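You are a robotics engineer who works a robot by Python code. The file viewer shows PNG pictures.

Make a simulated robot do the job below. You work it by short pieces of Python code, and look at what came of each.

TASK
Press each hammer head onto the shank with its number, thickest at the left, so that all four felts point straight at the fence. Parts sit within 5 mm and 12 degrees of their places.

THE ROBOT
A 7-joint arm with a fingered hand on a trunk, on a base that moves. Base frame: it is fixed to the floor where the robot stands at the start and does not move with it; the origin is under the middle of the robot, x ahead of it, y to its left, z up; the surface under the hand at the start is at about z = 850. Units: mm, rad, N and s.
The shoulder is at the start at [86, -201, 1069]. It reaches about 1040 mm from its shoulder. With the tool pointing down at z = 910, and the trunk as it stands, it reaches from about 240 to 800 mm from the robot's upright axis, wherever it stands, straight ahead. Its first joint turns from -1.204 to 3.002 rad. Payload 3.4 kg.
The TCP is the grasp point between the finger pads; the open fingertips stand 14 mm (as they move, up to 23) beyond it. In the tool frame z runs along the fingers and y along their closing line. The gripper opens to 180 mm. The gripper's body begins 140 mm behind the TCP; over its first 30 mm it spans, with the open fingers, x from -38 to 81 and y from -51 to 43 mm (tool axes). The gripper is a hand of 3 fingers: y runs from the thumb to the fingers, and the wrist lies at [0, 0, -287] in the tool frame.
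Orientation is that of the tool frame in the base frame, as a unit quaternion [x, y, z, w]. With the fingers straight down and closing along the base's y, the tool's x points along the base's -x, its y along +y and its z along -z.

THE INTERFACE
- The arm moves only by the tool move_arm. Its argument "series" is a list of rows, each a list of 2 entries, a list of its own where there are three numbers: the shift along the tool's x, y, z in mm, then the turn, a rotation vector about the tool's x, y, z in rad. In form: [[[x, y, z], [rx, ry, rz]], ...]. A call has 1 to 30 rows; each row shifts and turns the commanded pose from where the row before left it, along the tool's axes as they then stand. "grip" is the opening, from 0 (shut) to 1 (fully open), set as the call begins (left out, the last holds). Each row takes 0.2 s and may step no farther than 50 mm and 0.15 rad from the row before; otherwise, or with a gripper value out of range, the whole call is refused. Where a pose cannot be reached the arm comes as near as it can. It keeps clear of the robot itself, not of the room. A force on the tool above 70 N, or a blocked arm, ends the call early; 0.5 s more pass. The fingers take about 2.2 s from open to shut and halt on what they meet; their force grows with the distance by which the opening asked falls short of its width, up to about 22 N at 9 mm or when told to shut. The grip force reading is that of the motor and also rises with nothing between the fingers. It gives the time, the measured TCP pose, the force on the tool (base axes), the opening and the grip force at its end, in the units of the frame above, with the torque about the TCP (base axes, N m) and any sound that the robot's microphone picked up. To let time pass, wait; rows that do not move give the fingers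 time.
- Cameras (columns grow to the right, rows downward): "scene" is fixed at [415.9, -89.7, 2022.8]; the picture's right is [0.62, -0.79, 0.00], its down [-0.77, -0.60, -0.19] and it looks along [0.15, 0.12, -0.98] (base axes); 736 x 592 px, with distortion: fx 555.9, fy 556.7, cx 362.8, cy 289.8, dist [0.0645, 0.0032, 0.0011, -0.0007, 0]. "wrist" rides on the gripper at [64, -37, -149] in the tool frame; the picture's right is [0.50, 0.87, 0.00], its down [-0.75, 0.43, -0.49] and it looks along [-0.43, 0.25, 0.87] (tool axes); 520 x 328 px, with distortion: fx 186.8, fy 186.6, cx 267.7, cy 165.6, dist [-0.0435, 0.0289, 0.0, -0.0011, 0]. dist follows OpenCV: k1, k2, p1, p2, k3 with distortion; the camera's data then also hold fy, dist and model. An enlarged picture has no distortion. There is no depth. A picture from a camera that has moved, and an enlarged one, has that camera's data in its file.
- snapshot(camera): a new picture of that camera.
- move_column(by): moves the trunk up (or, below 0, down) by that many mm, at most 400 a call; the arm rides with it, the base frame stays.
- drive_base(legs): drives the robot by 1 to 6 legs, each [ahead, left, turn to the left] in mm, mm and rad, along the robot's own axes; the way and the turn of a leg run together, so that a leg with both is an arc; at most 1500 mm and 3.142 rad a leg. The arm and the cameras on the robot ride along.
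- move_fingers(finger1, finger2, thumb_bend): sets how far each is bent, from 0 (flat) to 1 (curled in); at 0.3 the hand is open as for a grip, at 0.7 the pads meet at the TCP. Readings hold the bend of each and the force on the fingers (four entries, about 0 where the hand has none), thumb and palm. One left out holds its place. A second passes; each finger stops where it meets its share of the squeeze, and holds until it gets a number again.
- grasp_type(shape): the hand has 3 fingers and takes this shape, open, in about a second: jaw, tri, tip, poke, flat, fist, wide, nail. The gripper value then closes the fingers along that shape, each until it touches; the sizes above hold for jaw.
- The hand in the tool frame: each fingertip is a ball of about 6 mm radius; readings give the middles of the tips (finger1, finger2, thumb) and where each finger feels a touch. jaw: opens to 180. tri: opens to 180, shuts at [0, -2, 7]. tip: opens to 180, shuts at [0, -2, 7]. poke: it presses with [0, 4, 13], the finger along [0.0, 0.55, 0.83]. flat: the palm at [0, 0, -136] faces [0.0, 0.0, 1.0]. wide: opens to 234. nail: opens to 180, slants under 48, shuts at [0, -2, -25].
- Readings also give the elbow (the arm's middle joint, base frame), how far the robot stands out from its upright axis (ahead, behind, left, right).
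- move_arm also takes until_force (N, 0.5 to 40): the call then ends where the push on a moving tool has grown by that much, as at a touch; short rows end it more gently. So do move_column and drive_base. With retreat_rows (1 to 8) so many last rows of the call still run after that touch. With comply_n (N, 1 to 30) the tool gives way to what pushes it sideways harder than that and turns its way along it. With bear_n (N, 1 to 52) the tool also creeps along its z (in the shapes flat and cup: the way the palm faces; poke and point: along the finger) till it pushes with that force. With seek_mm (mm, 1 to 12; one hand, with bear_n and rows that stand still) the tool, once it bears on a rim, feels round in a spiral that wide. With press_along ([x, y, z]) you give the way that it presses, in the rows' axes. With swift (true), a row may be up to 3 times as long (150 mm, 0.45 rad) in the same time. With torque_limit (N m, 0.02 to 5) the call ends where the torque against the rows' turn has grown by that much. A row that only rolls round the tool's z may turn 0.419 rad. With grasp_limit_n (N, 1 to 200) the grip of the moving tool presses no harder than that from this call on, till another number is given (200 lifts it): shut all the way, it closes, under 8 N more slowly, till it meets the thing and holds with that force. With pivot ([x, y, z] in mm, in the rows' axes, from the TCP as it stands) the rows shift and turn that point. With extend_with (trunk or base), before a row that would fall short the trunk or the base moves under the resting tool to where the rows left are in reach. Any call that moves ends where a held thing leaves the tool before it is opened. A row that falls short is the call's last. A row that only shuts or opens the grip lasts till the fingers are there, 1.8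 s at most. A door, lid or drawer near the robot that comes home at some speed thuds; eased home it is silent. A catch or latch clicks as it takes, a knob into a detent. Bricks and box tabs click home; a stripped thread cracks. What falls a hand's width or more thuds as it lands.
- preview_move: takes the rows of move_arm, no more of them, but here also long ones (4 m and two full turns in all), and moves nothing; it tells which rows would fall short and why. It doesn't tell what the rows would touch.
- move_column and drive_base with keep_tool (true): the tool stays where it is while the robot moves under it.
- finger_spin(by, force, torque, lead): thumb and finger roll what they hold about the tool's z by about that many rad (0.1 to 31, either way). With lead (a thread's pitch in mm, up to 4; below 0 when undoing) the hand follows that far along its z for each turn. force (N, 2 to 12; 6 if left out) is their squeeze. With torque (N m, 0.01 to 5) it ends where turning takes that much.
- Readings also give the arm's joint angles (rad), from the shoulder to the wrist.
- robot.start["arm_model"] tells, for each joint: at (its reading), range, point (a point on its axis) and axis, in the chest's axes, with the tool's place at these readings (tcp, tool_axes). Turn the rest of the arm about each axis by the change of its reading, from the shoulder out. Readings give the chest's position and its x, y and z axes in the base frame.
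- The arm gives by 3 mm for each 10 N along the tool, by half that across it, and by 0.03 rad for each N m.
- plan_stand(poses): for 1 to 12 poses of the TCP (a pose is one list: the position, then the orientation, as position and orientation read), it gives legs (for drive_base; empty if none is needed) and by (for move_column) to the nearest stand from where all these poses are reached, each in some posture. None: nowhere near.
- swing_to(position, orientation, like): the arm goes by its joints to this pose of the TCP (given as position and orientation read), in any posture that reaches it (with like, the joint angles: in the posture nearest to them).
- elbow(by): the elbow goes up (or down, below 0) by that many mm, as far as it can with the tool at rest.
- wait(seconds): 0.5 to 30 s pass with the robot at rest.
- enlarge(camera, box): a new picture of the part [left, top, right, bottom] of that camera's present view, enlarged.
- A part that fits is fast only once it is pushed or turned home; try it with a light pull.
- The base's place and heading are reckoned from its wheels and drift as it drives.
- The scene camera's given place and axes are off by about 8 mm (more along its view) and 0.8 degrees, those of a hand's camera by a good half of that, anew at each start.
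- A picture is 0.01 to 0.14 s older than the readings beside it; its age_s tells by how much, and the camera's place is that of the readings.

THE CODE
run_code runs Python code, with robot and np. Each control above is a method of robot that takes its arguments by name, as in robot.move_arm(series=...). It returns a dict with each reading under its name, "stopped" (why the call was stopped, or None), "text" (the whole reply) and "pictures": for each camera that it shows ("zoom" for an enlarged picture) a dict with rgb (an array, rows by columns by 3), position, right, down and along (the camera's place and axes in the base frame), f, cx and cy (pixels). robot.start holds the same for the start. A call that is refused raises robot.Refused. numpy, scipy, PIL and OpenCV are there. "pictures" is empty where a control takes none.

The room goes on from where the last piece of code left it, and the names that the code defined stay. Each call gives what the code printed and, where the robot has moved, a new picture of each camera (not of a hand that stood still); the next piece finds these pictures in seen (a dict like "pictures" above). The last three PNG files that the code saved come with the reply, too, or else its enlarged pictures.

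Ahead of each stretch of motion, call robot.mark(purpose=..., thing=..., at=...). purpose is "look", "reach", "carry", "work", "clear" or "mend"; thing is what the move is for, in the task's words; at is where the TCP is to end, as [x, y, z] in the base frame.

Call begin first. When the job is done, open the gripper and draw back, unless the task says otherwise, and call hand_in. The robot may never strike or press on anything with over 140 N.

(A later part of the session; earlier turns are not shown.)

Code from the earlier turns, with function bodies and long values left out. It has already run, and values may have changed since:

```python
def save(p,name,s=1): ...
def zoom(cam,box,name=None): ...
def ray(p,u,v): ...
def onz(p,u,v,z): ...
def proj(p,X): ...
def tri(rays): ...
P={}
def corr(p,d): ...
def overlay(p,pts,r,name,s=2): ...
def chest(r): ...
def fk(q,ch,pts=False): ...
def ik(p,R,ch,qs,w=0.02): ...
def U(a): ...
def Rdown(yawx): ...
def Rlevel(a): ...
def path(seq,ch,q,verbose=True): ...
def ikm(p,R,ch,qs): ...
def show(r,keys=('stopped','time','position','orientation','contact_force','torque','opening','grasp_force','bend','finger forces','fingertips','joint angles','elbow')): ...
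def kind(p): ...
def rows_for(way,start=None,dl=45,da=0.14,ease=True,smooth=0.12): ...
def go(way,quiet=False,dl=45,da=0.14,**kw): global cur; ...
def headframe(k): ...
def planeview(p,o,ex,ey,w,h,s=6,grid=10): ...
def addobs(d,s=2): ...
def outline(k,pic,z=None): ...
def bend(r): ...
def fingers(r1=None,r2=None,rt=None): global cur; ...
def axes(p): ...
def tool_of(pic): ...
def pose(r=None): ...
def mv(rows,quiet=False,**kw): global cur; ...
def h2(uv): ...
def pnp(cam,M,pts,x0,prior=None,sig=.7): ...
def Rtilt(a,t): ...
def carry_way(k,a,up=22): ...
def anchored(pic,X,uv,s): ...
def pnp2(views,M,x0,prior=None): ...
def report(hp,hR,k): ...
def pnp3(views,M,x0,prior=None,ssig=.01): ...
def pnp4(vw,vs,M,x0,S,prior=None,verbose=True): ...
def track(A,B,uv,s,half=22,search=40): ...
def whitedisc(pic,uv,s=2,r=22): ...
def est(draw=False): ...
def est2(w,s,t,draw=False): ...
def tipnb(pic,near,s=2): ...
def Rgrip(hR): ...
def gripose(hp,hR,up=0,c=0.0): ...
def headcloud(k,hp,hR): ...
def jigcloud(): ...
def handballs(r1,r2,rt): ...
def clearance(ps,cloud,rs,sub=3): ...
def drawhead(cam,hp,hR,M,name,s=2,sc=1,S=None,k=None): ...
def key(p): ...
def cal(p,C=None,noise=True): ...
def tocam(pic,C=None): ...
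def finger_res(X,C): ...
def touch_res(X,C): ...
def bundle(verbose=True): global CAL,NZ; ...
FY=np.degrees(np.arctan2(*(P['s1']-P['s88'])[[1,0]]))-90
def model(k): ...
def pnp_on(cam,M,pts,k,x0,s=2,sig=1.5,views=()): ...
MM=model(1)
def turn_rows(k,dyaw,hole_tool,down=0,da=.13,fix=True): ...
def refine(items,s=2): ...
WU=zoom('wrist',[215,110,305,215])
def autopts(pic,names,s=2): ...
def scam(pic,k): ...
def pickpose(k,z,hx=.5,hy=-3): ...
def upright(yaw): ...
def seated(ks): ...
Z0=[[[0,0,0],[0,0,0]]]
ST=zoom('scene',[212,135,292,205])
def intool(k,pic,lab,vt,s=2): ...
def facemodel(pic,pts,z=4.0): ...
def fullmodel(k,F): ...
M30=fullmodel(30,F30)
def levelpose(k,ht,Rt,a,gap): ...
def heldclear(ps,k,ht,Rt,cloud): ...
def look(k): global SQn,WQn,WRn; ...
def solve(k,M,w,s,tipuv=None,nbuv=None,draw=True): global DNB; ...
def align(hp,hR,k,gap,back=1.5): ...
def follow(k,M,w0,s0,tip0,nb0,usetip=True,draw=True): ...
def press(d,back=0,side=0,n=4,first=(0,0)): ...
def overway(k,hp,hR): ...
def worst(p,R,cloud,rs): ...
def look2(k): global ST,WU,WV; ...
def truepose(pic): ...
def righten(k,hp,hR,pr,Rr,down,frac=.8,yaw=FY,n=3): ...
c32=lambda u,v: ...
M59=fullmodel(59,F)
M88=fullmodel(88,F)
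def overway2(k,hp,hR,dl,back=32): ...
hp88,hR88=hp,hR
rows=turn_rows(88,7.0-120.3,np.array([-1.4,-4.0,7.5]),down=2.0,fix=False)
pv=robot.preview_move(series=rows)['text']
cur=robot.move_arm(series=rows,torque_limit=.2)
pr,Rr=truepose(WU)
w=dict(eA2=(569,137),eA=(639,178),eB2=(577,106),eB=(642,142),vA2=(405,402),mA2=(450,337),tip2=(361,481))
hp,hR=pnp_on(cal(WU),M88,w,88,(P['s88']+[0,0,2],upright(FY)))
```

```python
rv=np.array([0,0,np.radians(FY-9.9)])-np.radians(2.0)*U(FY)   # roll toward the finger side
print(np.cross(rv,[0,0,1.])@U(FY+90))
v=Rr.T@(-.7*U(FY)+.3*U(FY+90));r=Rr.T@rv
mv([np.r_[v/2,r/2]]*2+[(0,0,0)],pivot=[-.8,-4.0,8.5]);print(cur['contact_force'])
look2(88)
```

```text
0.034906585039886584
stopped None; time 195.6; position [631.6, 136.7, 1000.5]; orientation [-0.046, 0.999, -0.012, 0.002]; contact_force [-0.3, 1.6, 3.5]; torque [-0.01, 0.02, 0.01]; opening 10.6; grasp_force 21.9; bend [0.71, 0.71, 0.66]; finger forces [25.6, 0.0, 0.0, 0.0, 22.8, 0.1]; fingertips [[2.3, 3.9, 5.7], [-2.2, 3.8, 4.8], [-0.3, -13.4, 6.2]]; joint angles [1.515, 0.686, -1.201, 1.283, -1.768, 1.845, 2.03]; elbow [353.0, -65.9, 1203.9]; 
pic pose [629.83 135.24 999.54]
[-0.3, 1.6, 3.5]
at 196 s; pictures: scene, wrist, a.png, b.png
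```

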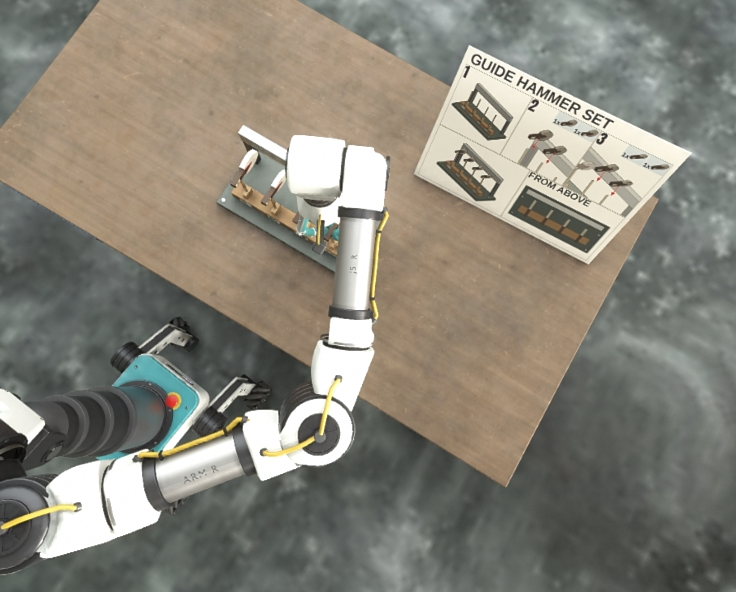

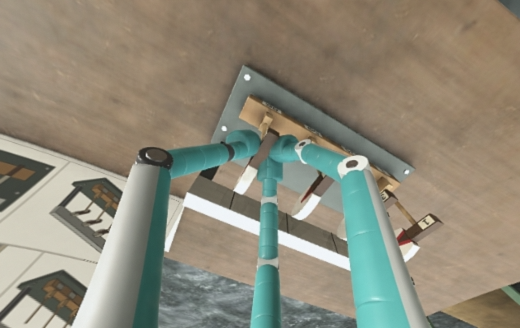

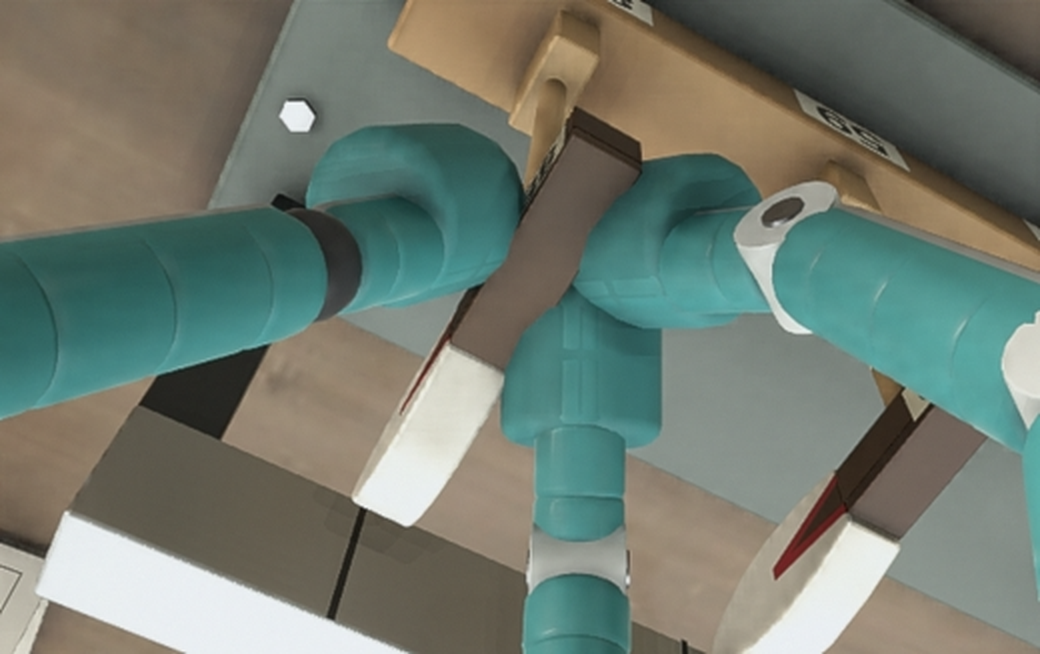

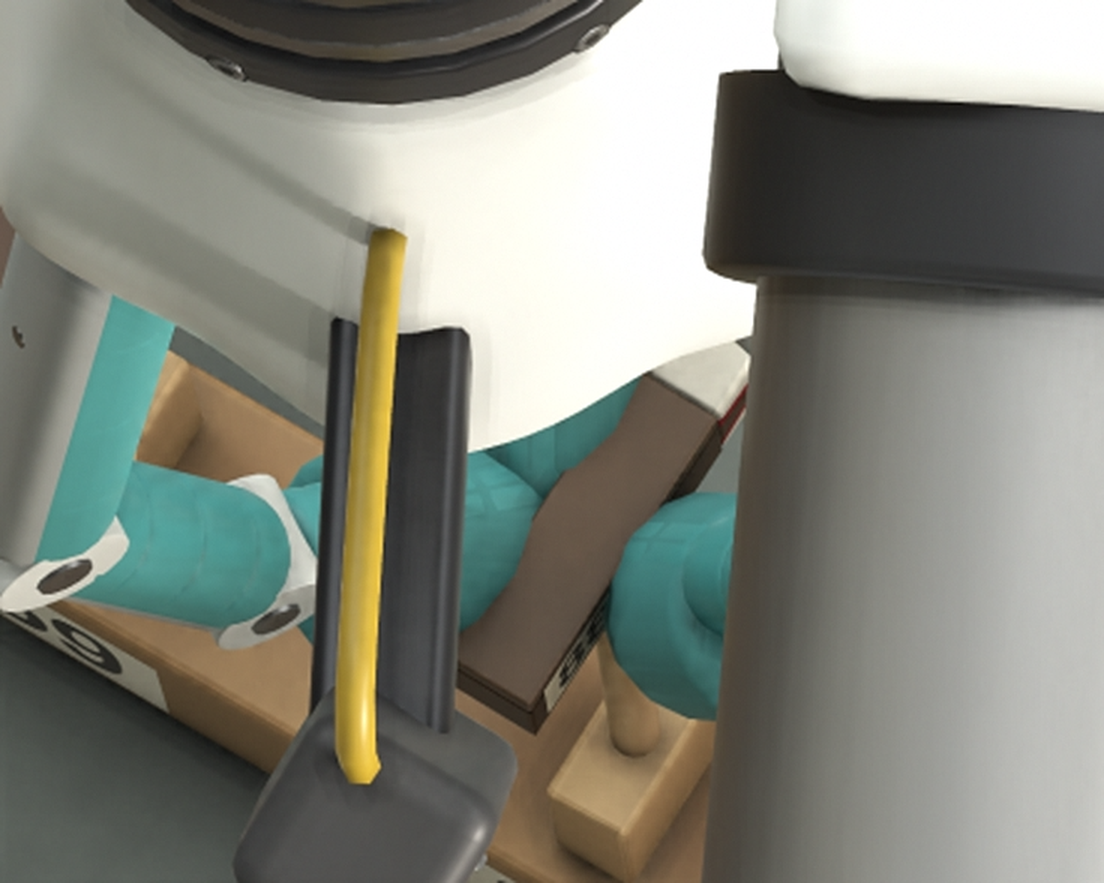

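```python
refine([(WU,'b88',554,89),(WU,'boltBR',296,115),(WU,'m88top',331,619),(WU,'m88bot',363,508)])
pr,Rr=truepose(WU)
w=dict(eA2=(570,133),eA=(639,173),eB2=(576,108),eB=(640,143),vA2=(401,413),mA2=(450,340),tip2=(353,498))
s=dict(eA2=(531,706),eB2=(536,735),lA2=(544,691),lB2=(549,713),mA2=(717,421),mA=(643,372))
hp,hR=pnp_on(cal(WU),M88,w,88,(P['s88']+[0,0,2],upright(FY)),views=[(scam(ST,88),s,1.5)])
print(pr,'head in tool',Rr.T@(hp-pr),'tip in tool',Rr.T@(P['s88']-pr),np.degrees(np.arctan2(Rr[1,0],Rr[0,0]))+180)
```

```text
pose fix [ 0.89 -0.05 -1.15  0.03 -0.04  0.01] res mm [-0.2  0.1  0.1  0.2  0.   0.3 -0.1 -0.6]
pos [631.99 130.72 995.02] +- [0.2  0.16 0.68] rot+- [0.84 0.65 0.21] rms 2.18 off [-0.13 -0.03]
yaw 5.8 lean: to thumb side 1.6, to tail 0.2; depth 2.6
[630.82 135.26 998.45] head in tool [-0.75 -4.54  3.55] tip in tool [-0.89 -4.34  6.87] 5.240734274329242
at 196 s; pictures: none, as the robot has not moved
```

```python
robot.mark(purpose='work',thing='hammer head 88',at=[631,136,993])
d=np.array([0,0,-1.])+.02*U(FY)+.04*U(FY+90);d/=np.linalg.norm(d)
mv([(0,0,0)]*8,bear_n=17,press_along=(Rr.T@d).tolist(),quiet=True);print(cur['text'])
look2(88)
```

```text
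time: 197.3
position: [631.4, 134.6, 993.6]
orientation: [-0.045, 0.999, -0.013, 0.004]
contact_force: [-0.8, -1.6, 12.1]
mean force: [-1.32, -0.71, 10.11]
torque: [-0.06, 0.01, -0.03]
opening: 11.0
grasp_force: 21.9
shape: jaw
bend: [0.71, 0.71, 0.66]
finger forces: [27.0, 0.0, 0.1, 0.1, 25.0, 0.1]
fingertips: [[2.3, 3.9, 5.7], [-2.2, 3.8, 4.8], [-0.3, -13.4, 6.2]]
touch: [[0.4, 2.4, 6.0], -, [-0.3, -9.5, 6.6]]
joint angles: [1.503, 0.686, -1.204, 1.283, -1.775, 1.833, 2.032]
elbow: [351.6, -66.6, 1200.8]
joints allow a turn about the tool's z of: [1.047, -4.887]
trunk travel left (down, up): [-332.0, 211.0]
robot x, y, heading: [-0.2, 356.8, 0.001]
stands out: [715.0, 260.0, 259.0, 508.0]
chest position: [17.5, 352.9, 1225.6]
chest axes: [[0.9988, 0.0007, -0.0492], [-0.0005, 1.0, 0.004], [0.0492, -0.0039, 0.9988]]
heard: snap
at 197 s; pictures: scene, wrist, a.png, b.png
```

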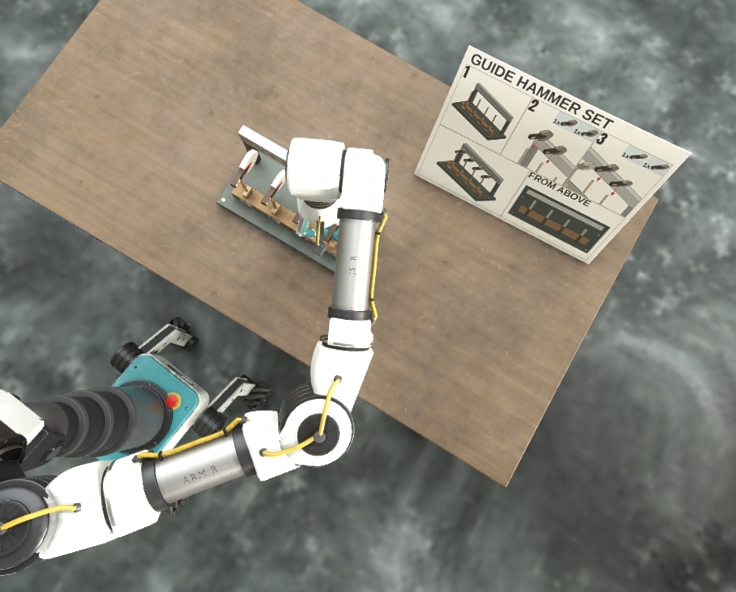

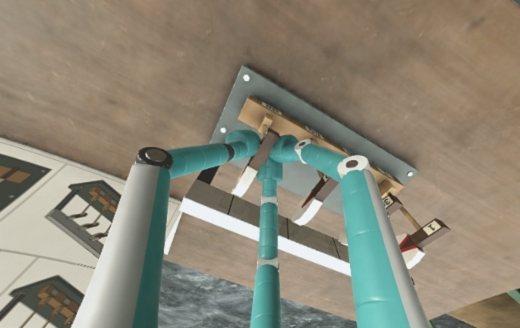

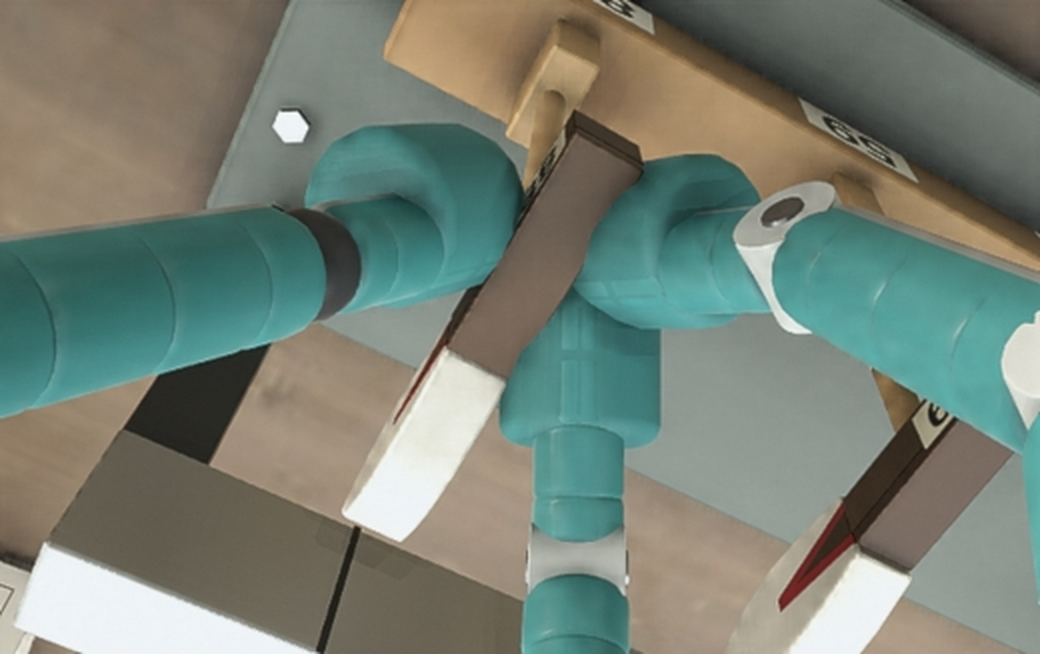

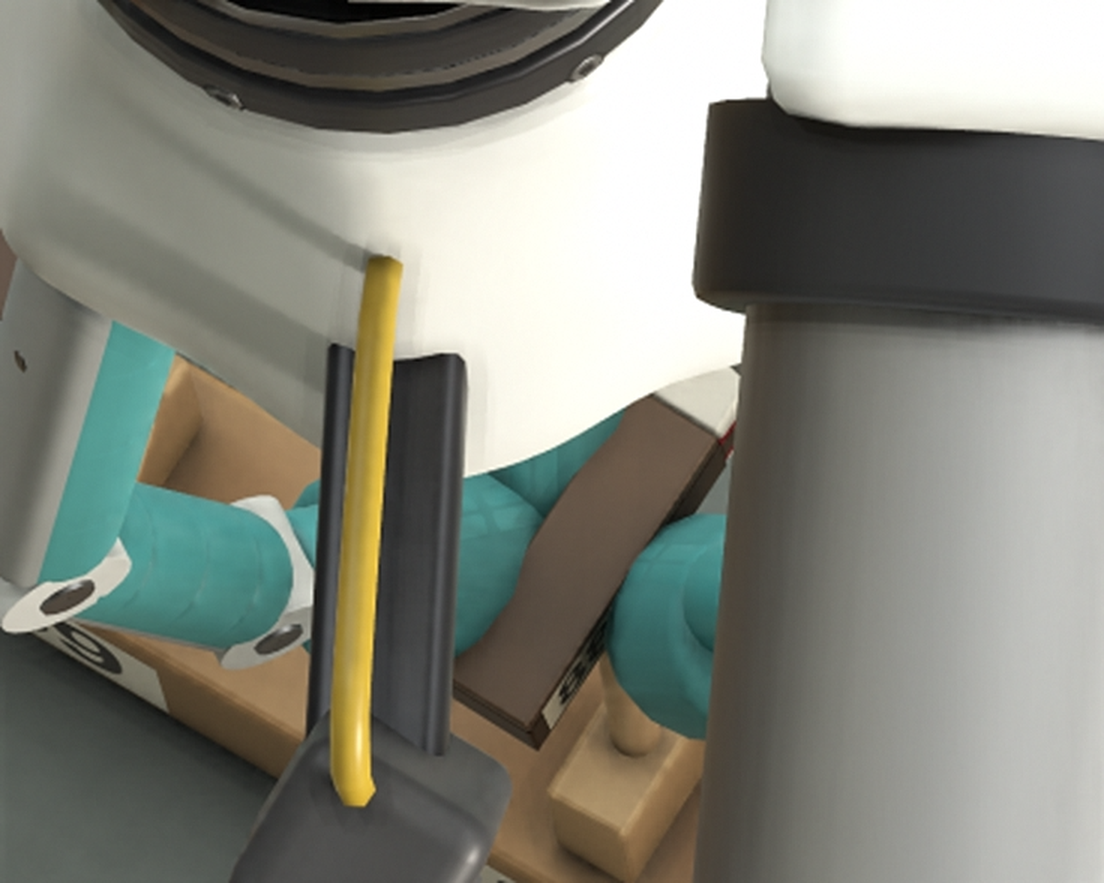

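```python
refine([(WU,'b88',551,102),(WU,'boltBR',291,125),(WU,'m88top',321,651),(WU,'m88bot',358,528)])
pr,Rr=truepose(WU)
w=dict(eA2=(570,130),eA=(641,171),eB2=(575,110),eB=(640,146),vA2=(393,425),mA2=(446,346),tip2=(342,513))
s=dict(eA2=(531,729),eB2=(537,750),lA2=(543,712),lB2=(549,729),mA2=(718,439),mA=(642,393))
hp,hR=pnp_on(cal(WU),M88,w,88,(P['s88']+[0,0,-3],upright(FY)),views=[(scam(ST,88),s,1.5)])
p,R=pose()
way=[(p+[0,0,34],R),(np.array([590,100,1065.]),Rdown(183)),(np.array([490,10,1085.]),Rdown(180))]
rows,ps=rows_for(way,start=(p-[0,0,5],R));print(robot.preview_move(series=rows)['text'][:100],clearance(ps,np.vstack([jigcloud(),seated([1,30,59,88])]),(38,38,38)))
```

```text
pose fix [-0.65 -0.17  0.44  0.03  0.03 -0.02] res mm [ 0.2 -0.2  0.1  0.1  0.1  0.  -0.4  0. ]
pos [631.63 130.48 990.39] +- [0.2  0.15 0.66] rot+- [0.8  0.66 0.2 ] rms 1.62 off [-0.26 -0.18]
yaw 5.0 lean: to thumb side 2.8, to tail 4.0; depth 7.2
every row is in reach
fingertips at the last pose, as now bent (base frame): [[488.0, 13.0, 1078.0], [10, 18, 41, 59, 76, 102, 126]
at 197 s; pictures: scene, wrist
```

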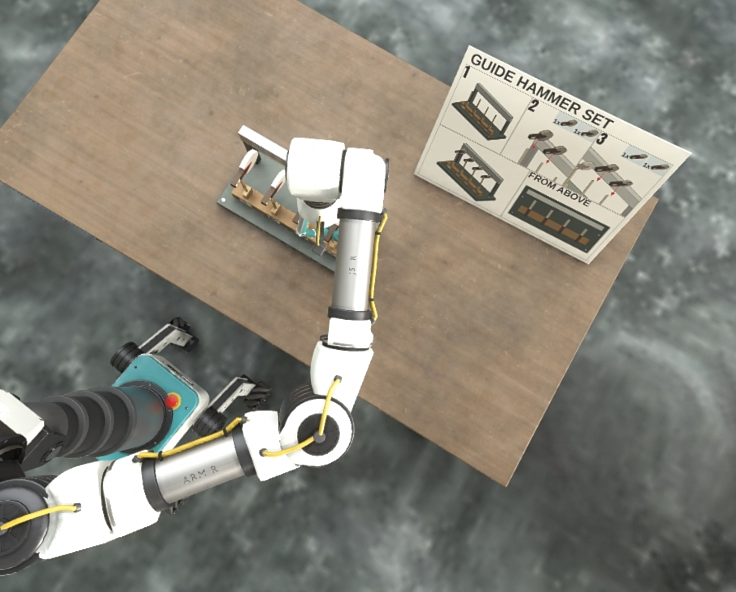

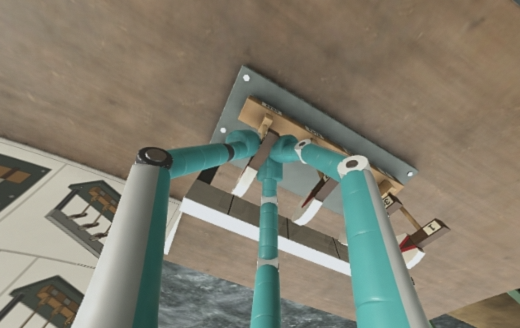

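```python
robot.mark(purpose='clear',thing='hammer head 88',at=[490,10,1085])
cur=robot.move_arm(series=[[[0,0,-2.0],[0,0,0]]]+Z0,grip=0.28);p,R=pose();print(p,cur['contact_force'],cur['fingertips'],cur['stopped'])
way=[(p+[0,0,40],R),(np.array([590,100,1065.]),Rdown(183)),(np.array([490,10,1085.]),Rdown(180))]
go(way,grip=0.5)
c0=cal(robot.start['pictures']['scene'])
u,v=proj(c0,P['s30']);u=int(u);v=int(v);SA=zoom('scene',[u-45,v-45,u+45,v+25]);save(SA,'a.png',1.5)
u,v=proj(c0,P['s88']);u=int(u);v=int(v);SB=zoom('scene',[u-45,v-45,u+45,v+25]);save(SB,'b.png',1.5)
SC=zoom('scene',[205,115,395,285]);save(SC,'c.png',1.5)
```

```text
[629.58 136.37 987.35] [-0.3, -0.1, -0.2] [[20.6, 12.7, 6.9], [-17.5, 12.0, 6.7], [-0.3, -28.9, 7.0]] None
stopped None; time 200.5; position [490.9, 7.4, 1086.5]; orientation [-0.001, 1.0, 0.002, 0.001]; contact_force [-0.2, 0.1, 0.0]; torque [0.0, 0.02, -0.01]; opening 88.9; grasp_force 0.0; bend [0.5, 0.5, 0.5]; finger forces [0.0, 0.0, 0.1, 0.1, 0.0, 0.0]; fingertips [[43.7, 26.1, 6.6], [-43.9, 24.5, 7.2], [-0.3, -51.3, 7.6]]; joint angles [1.707, 1.155, -1.29, 1.665, -1.501, 1.925, 2.098]; elbow [215.7, -184.8, 1249.0]; 
rows 7 err [ 0.37 -3.42  0.03] [ 0.19 -0.01  0.08]
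at 200 s; pictures: scene, wrist, a.png, b.png, c.png
```

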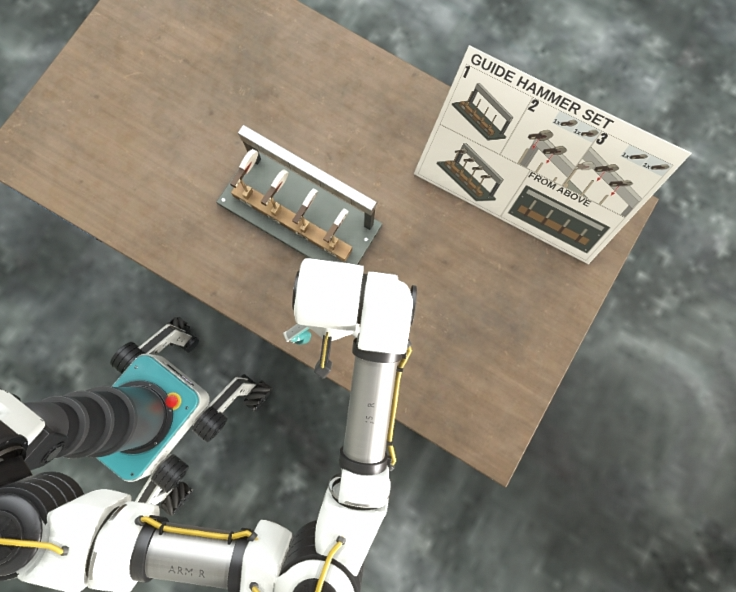

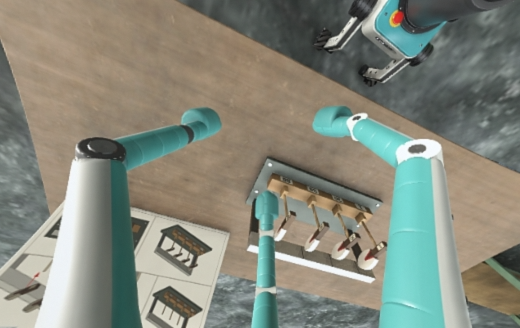

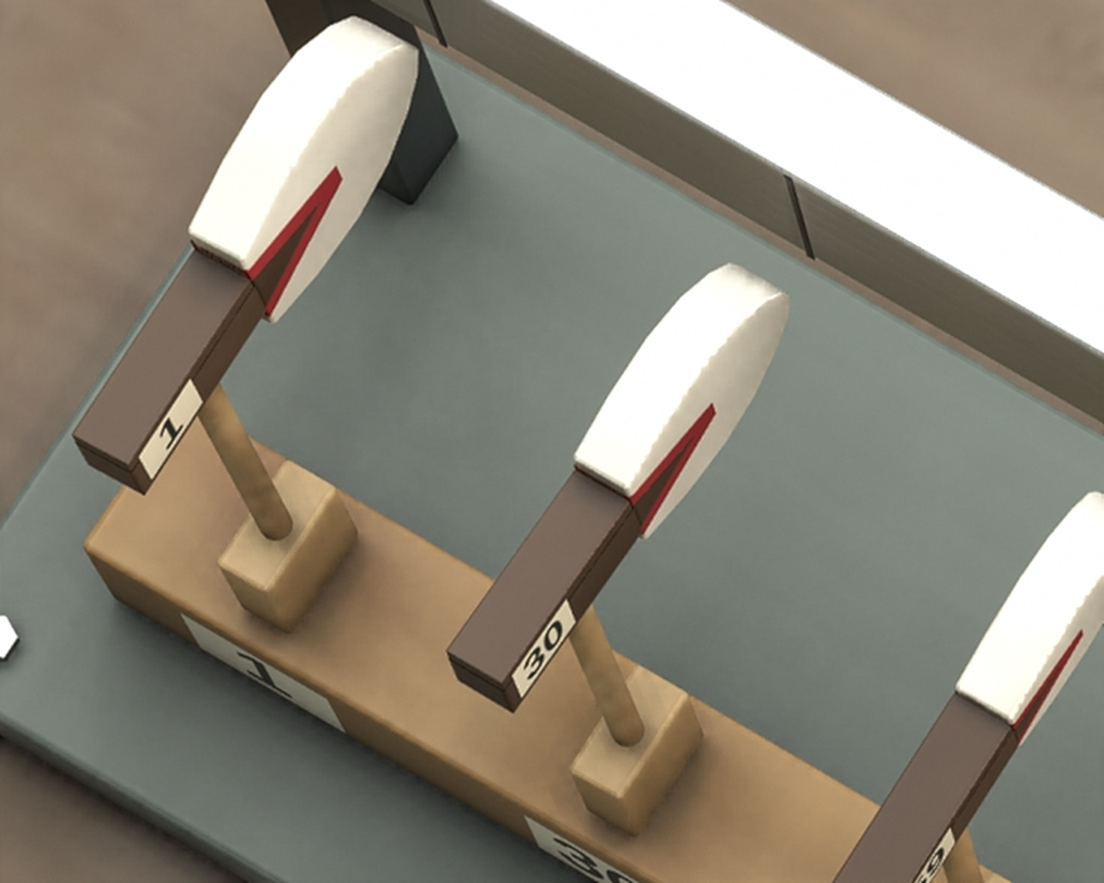

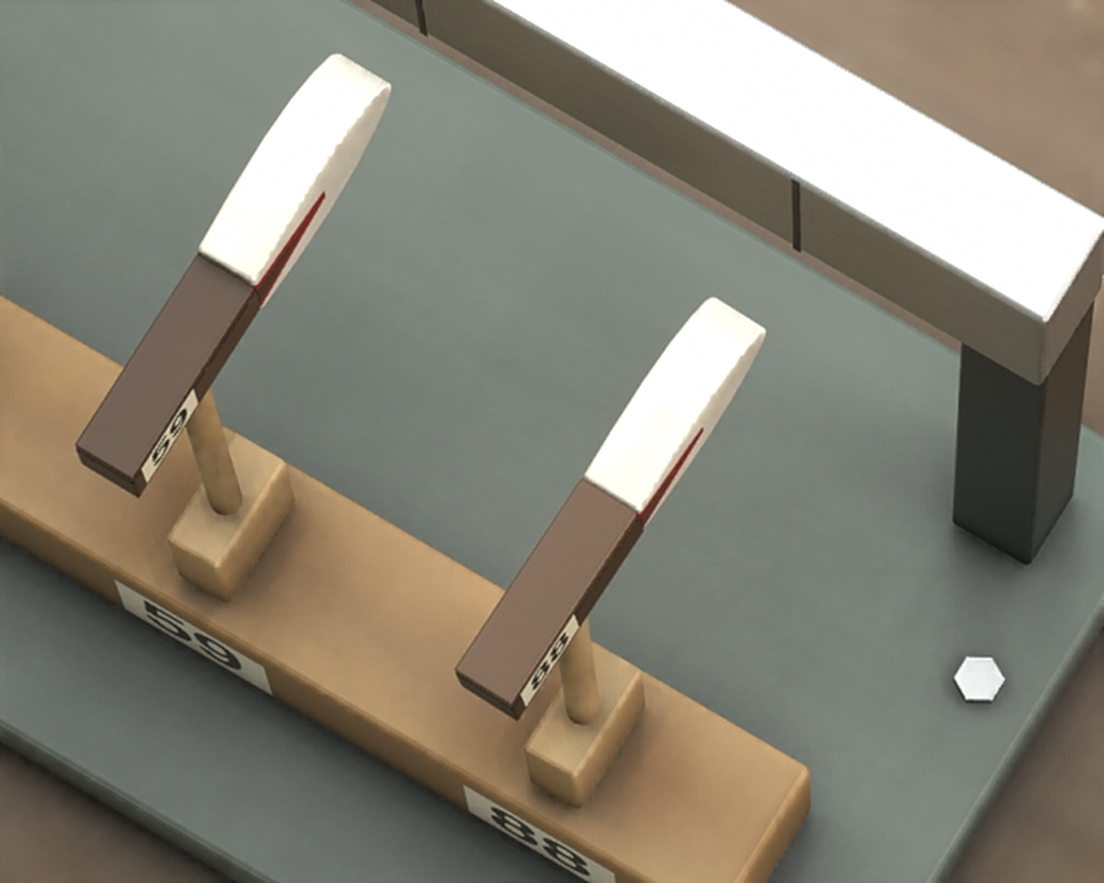

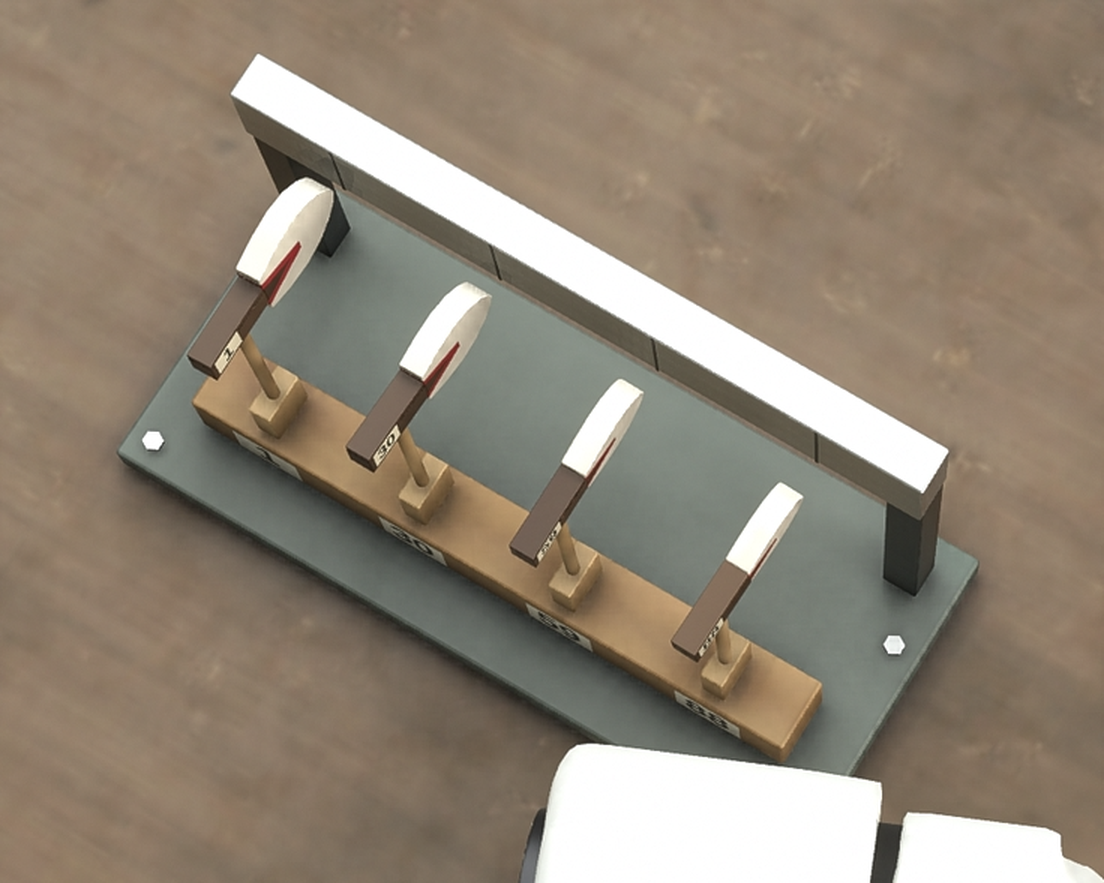

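```python
sA={1:dict(eA=(74,436),eA2=(128,466),eB2=(143,494),eB=(87,461),lA2=(139,459),lB2=(151,479),lD2=(191,379),lC2=(202,402),vA2=(337,166),vB2=(342,177)),
30:dict(eA=(447,654),eA2=(499,683),eB2=(512,712),eB=(458,679),lA2=(511,677),lB2=(520,698),lD2=(569,599),lC2=(578,621),vA2=(712,404),vB2=(716,414))}
sB={59:dict(eA=(76,446),eA2=(131,478),eB2=(139,497),eB=(82,465),lA2=(142,467),lB2=(148,483),lD2=(193,390),lC2=(199,405),vA2=(323,192),vB2=(326,198),mA2=(256,287),mA=(200,254)),
88:dict(eA=(455,669),eA2=(511,703),eB2=(517,720),eB=(459,686),lA2=(521,692),lB2=(526,707),lD2=(574,614),lC2=(580,628),vA2=(701,428),vB2=(703,433),mA2=(639,513),mA=(584,479))}
Ms={1:MM if not isinstance(next(iter(MM.values())),dict) else MM[1],30:M30,59:M59,88:M88}
for pic,dd in((SA,sA),(SB,sB)):
    for k,s in dd.items():
        print('head',k);pnp_on(scam(pic,k),Ms[k] if k!=1 else model(1),s,k,(P[f's{k}']-[0,0,3],upright(FY)),s=1.5)
print('fence direction',FY)
save(zoom('wrist',[250,160,400,290]),'a.png',2)
```

```text
head 1
pos [608.9  338.39 989.26] +- [0.22 0.44 1.09] rot+- [1.05 0.68 0.31] rms 0.73 off [ 0.91 -0.16]
yaw 7.6 lean: to thumb side 1.5, to tail -0.5; depth 8.3
head 30
pos [615.96 269.64 988.41] +- [0.21 0.36 1.07] rot+- [1.08 0.73 0.31] rms 0.75 off [-0.14  0.06]
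yaw 5.0 lean: to thumb side -0.9, to tail -1.3; depth 9.1
head 59
pos [623.92 200.   988.67] +- [0.24 0.32 1.17] rot+- [0.98 0.79 0.28] rms 0.67 off [-0.01 -0.05]
yaw 6.1 lean: to thumb side 1.7, to tail 2.3; depth 9.0
head 88
pos [631.9  130.92 988.22] +- [0.28 0.28 1.36] rot+- [1.03 0.81 0.27] rms 0.73 off [-0.06  0.07]
yaw 4.6 lean: to thumb side -0.2, to tail 2.8; depth 9.4
fence direction 6.638327468767656
at 200 s; pictures: a.png
```

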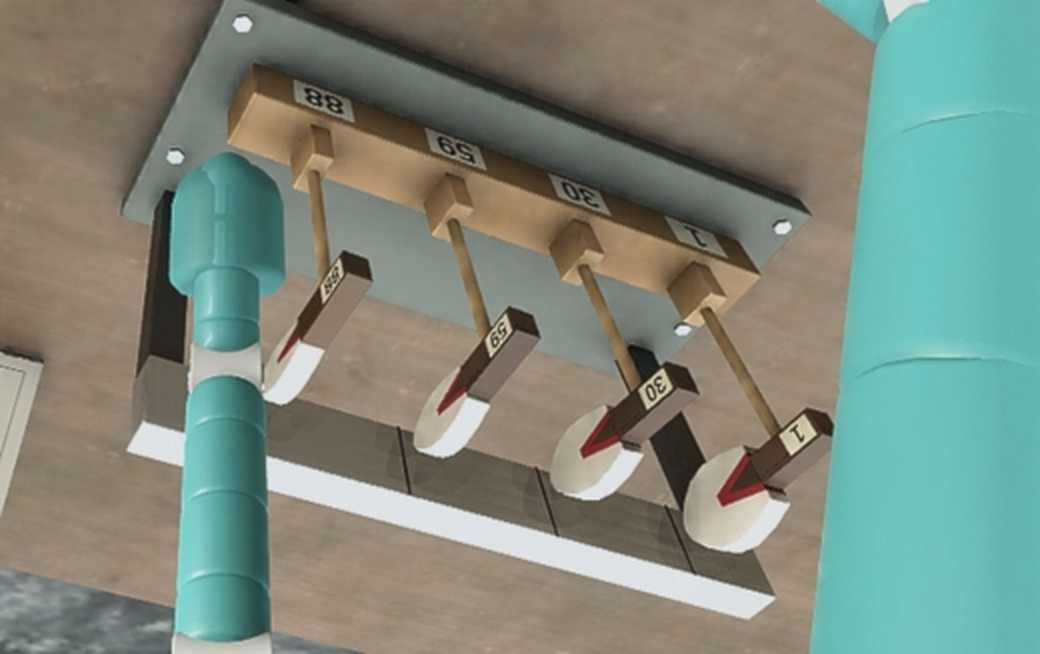

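Request:
hand_in()

```text
Handed in.
```

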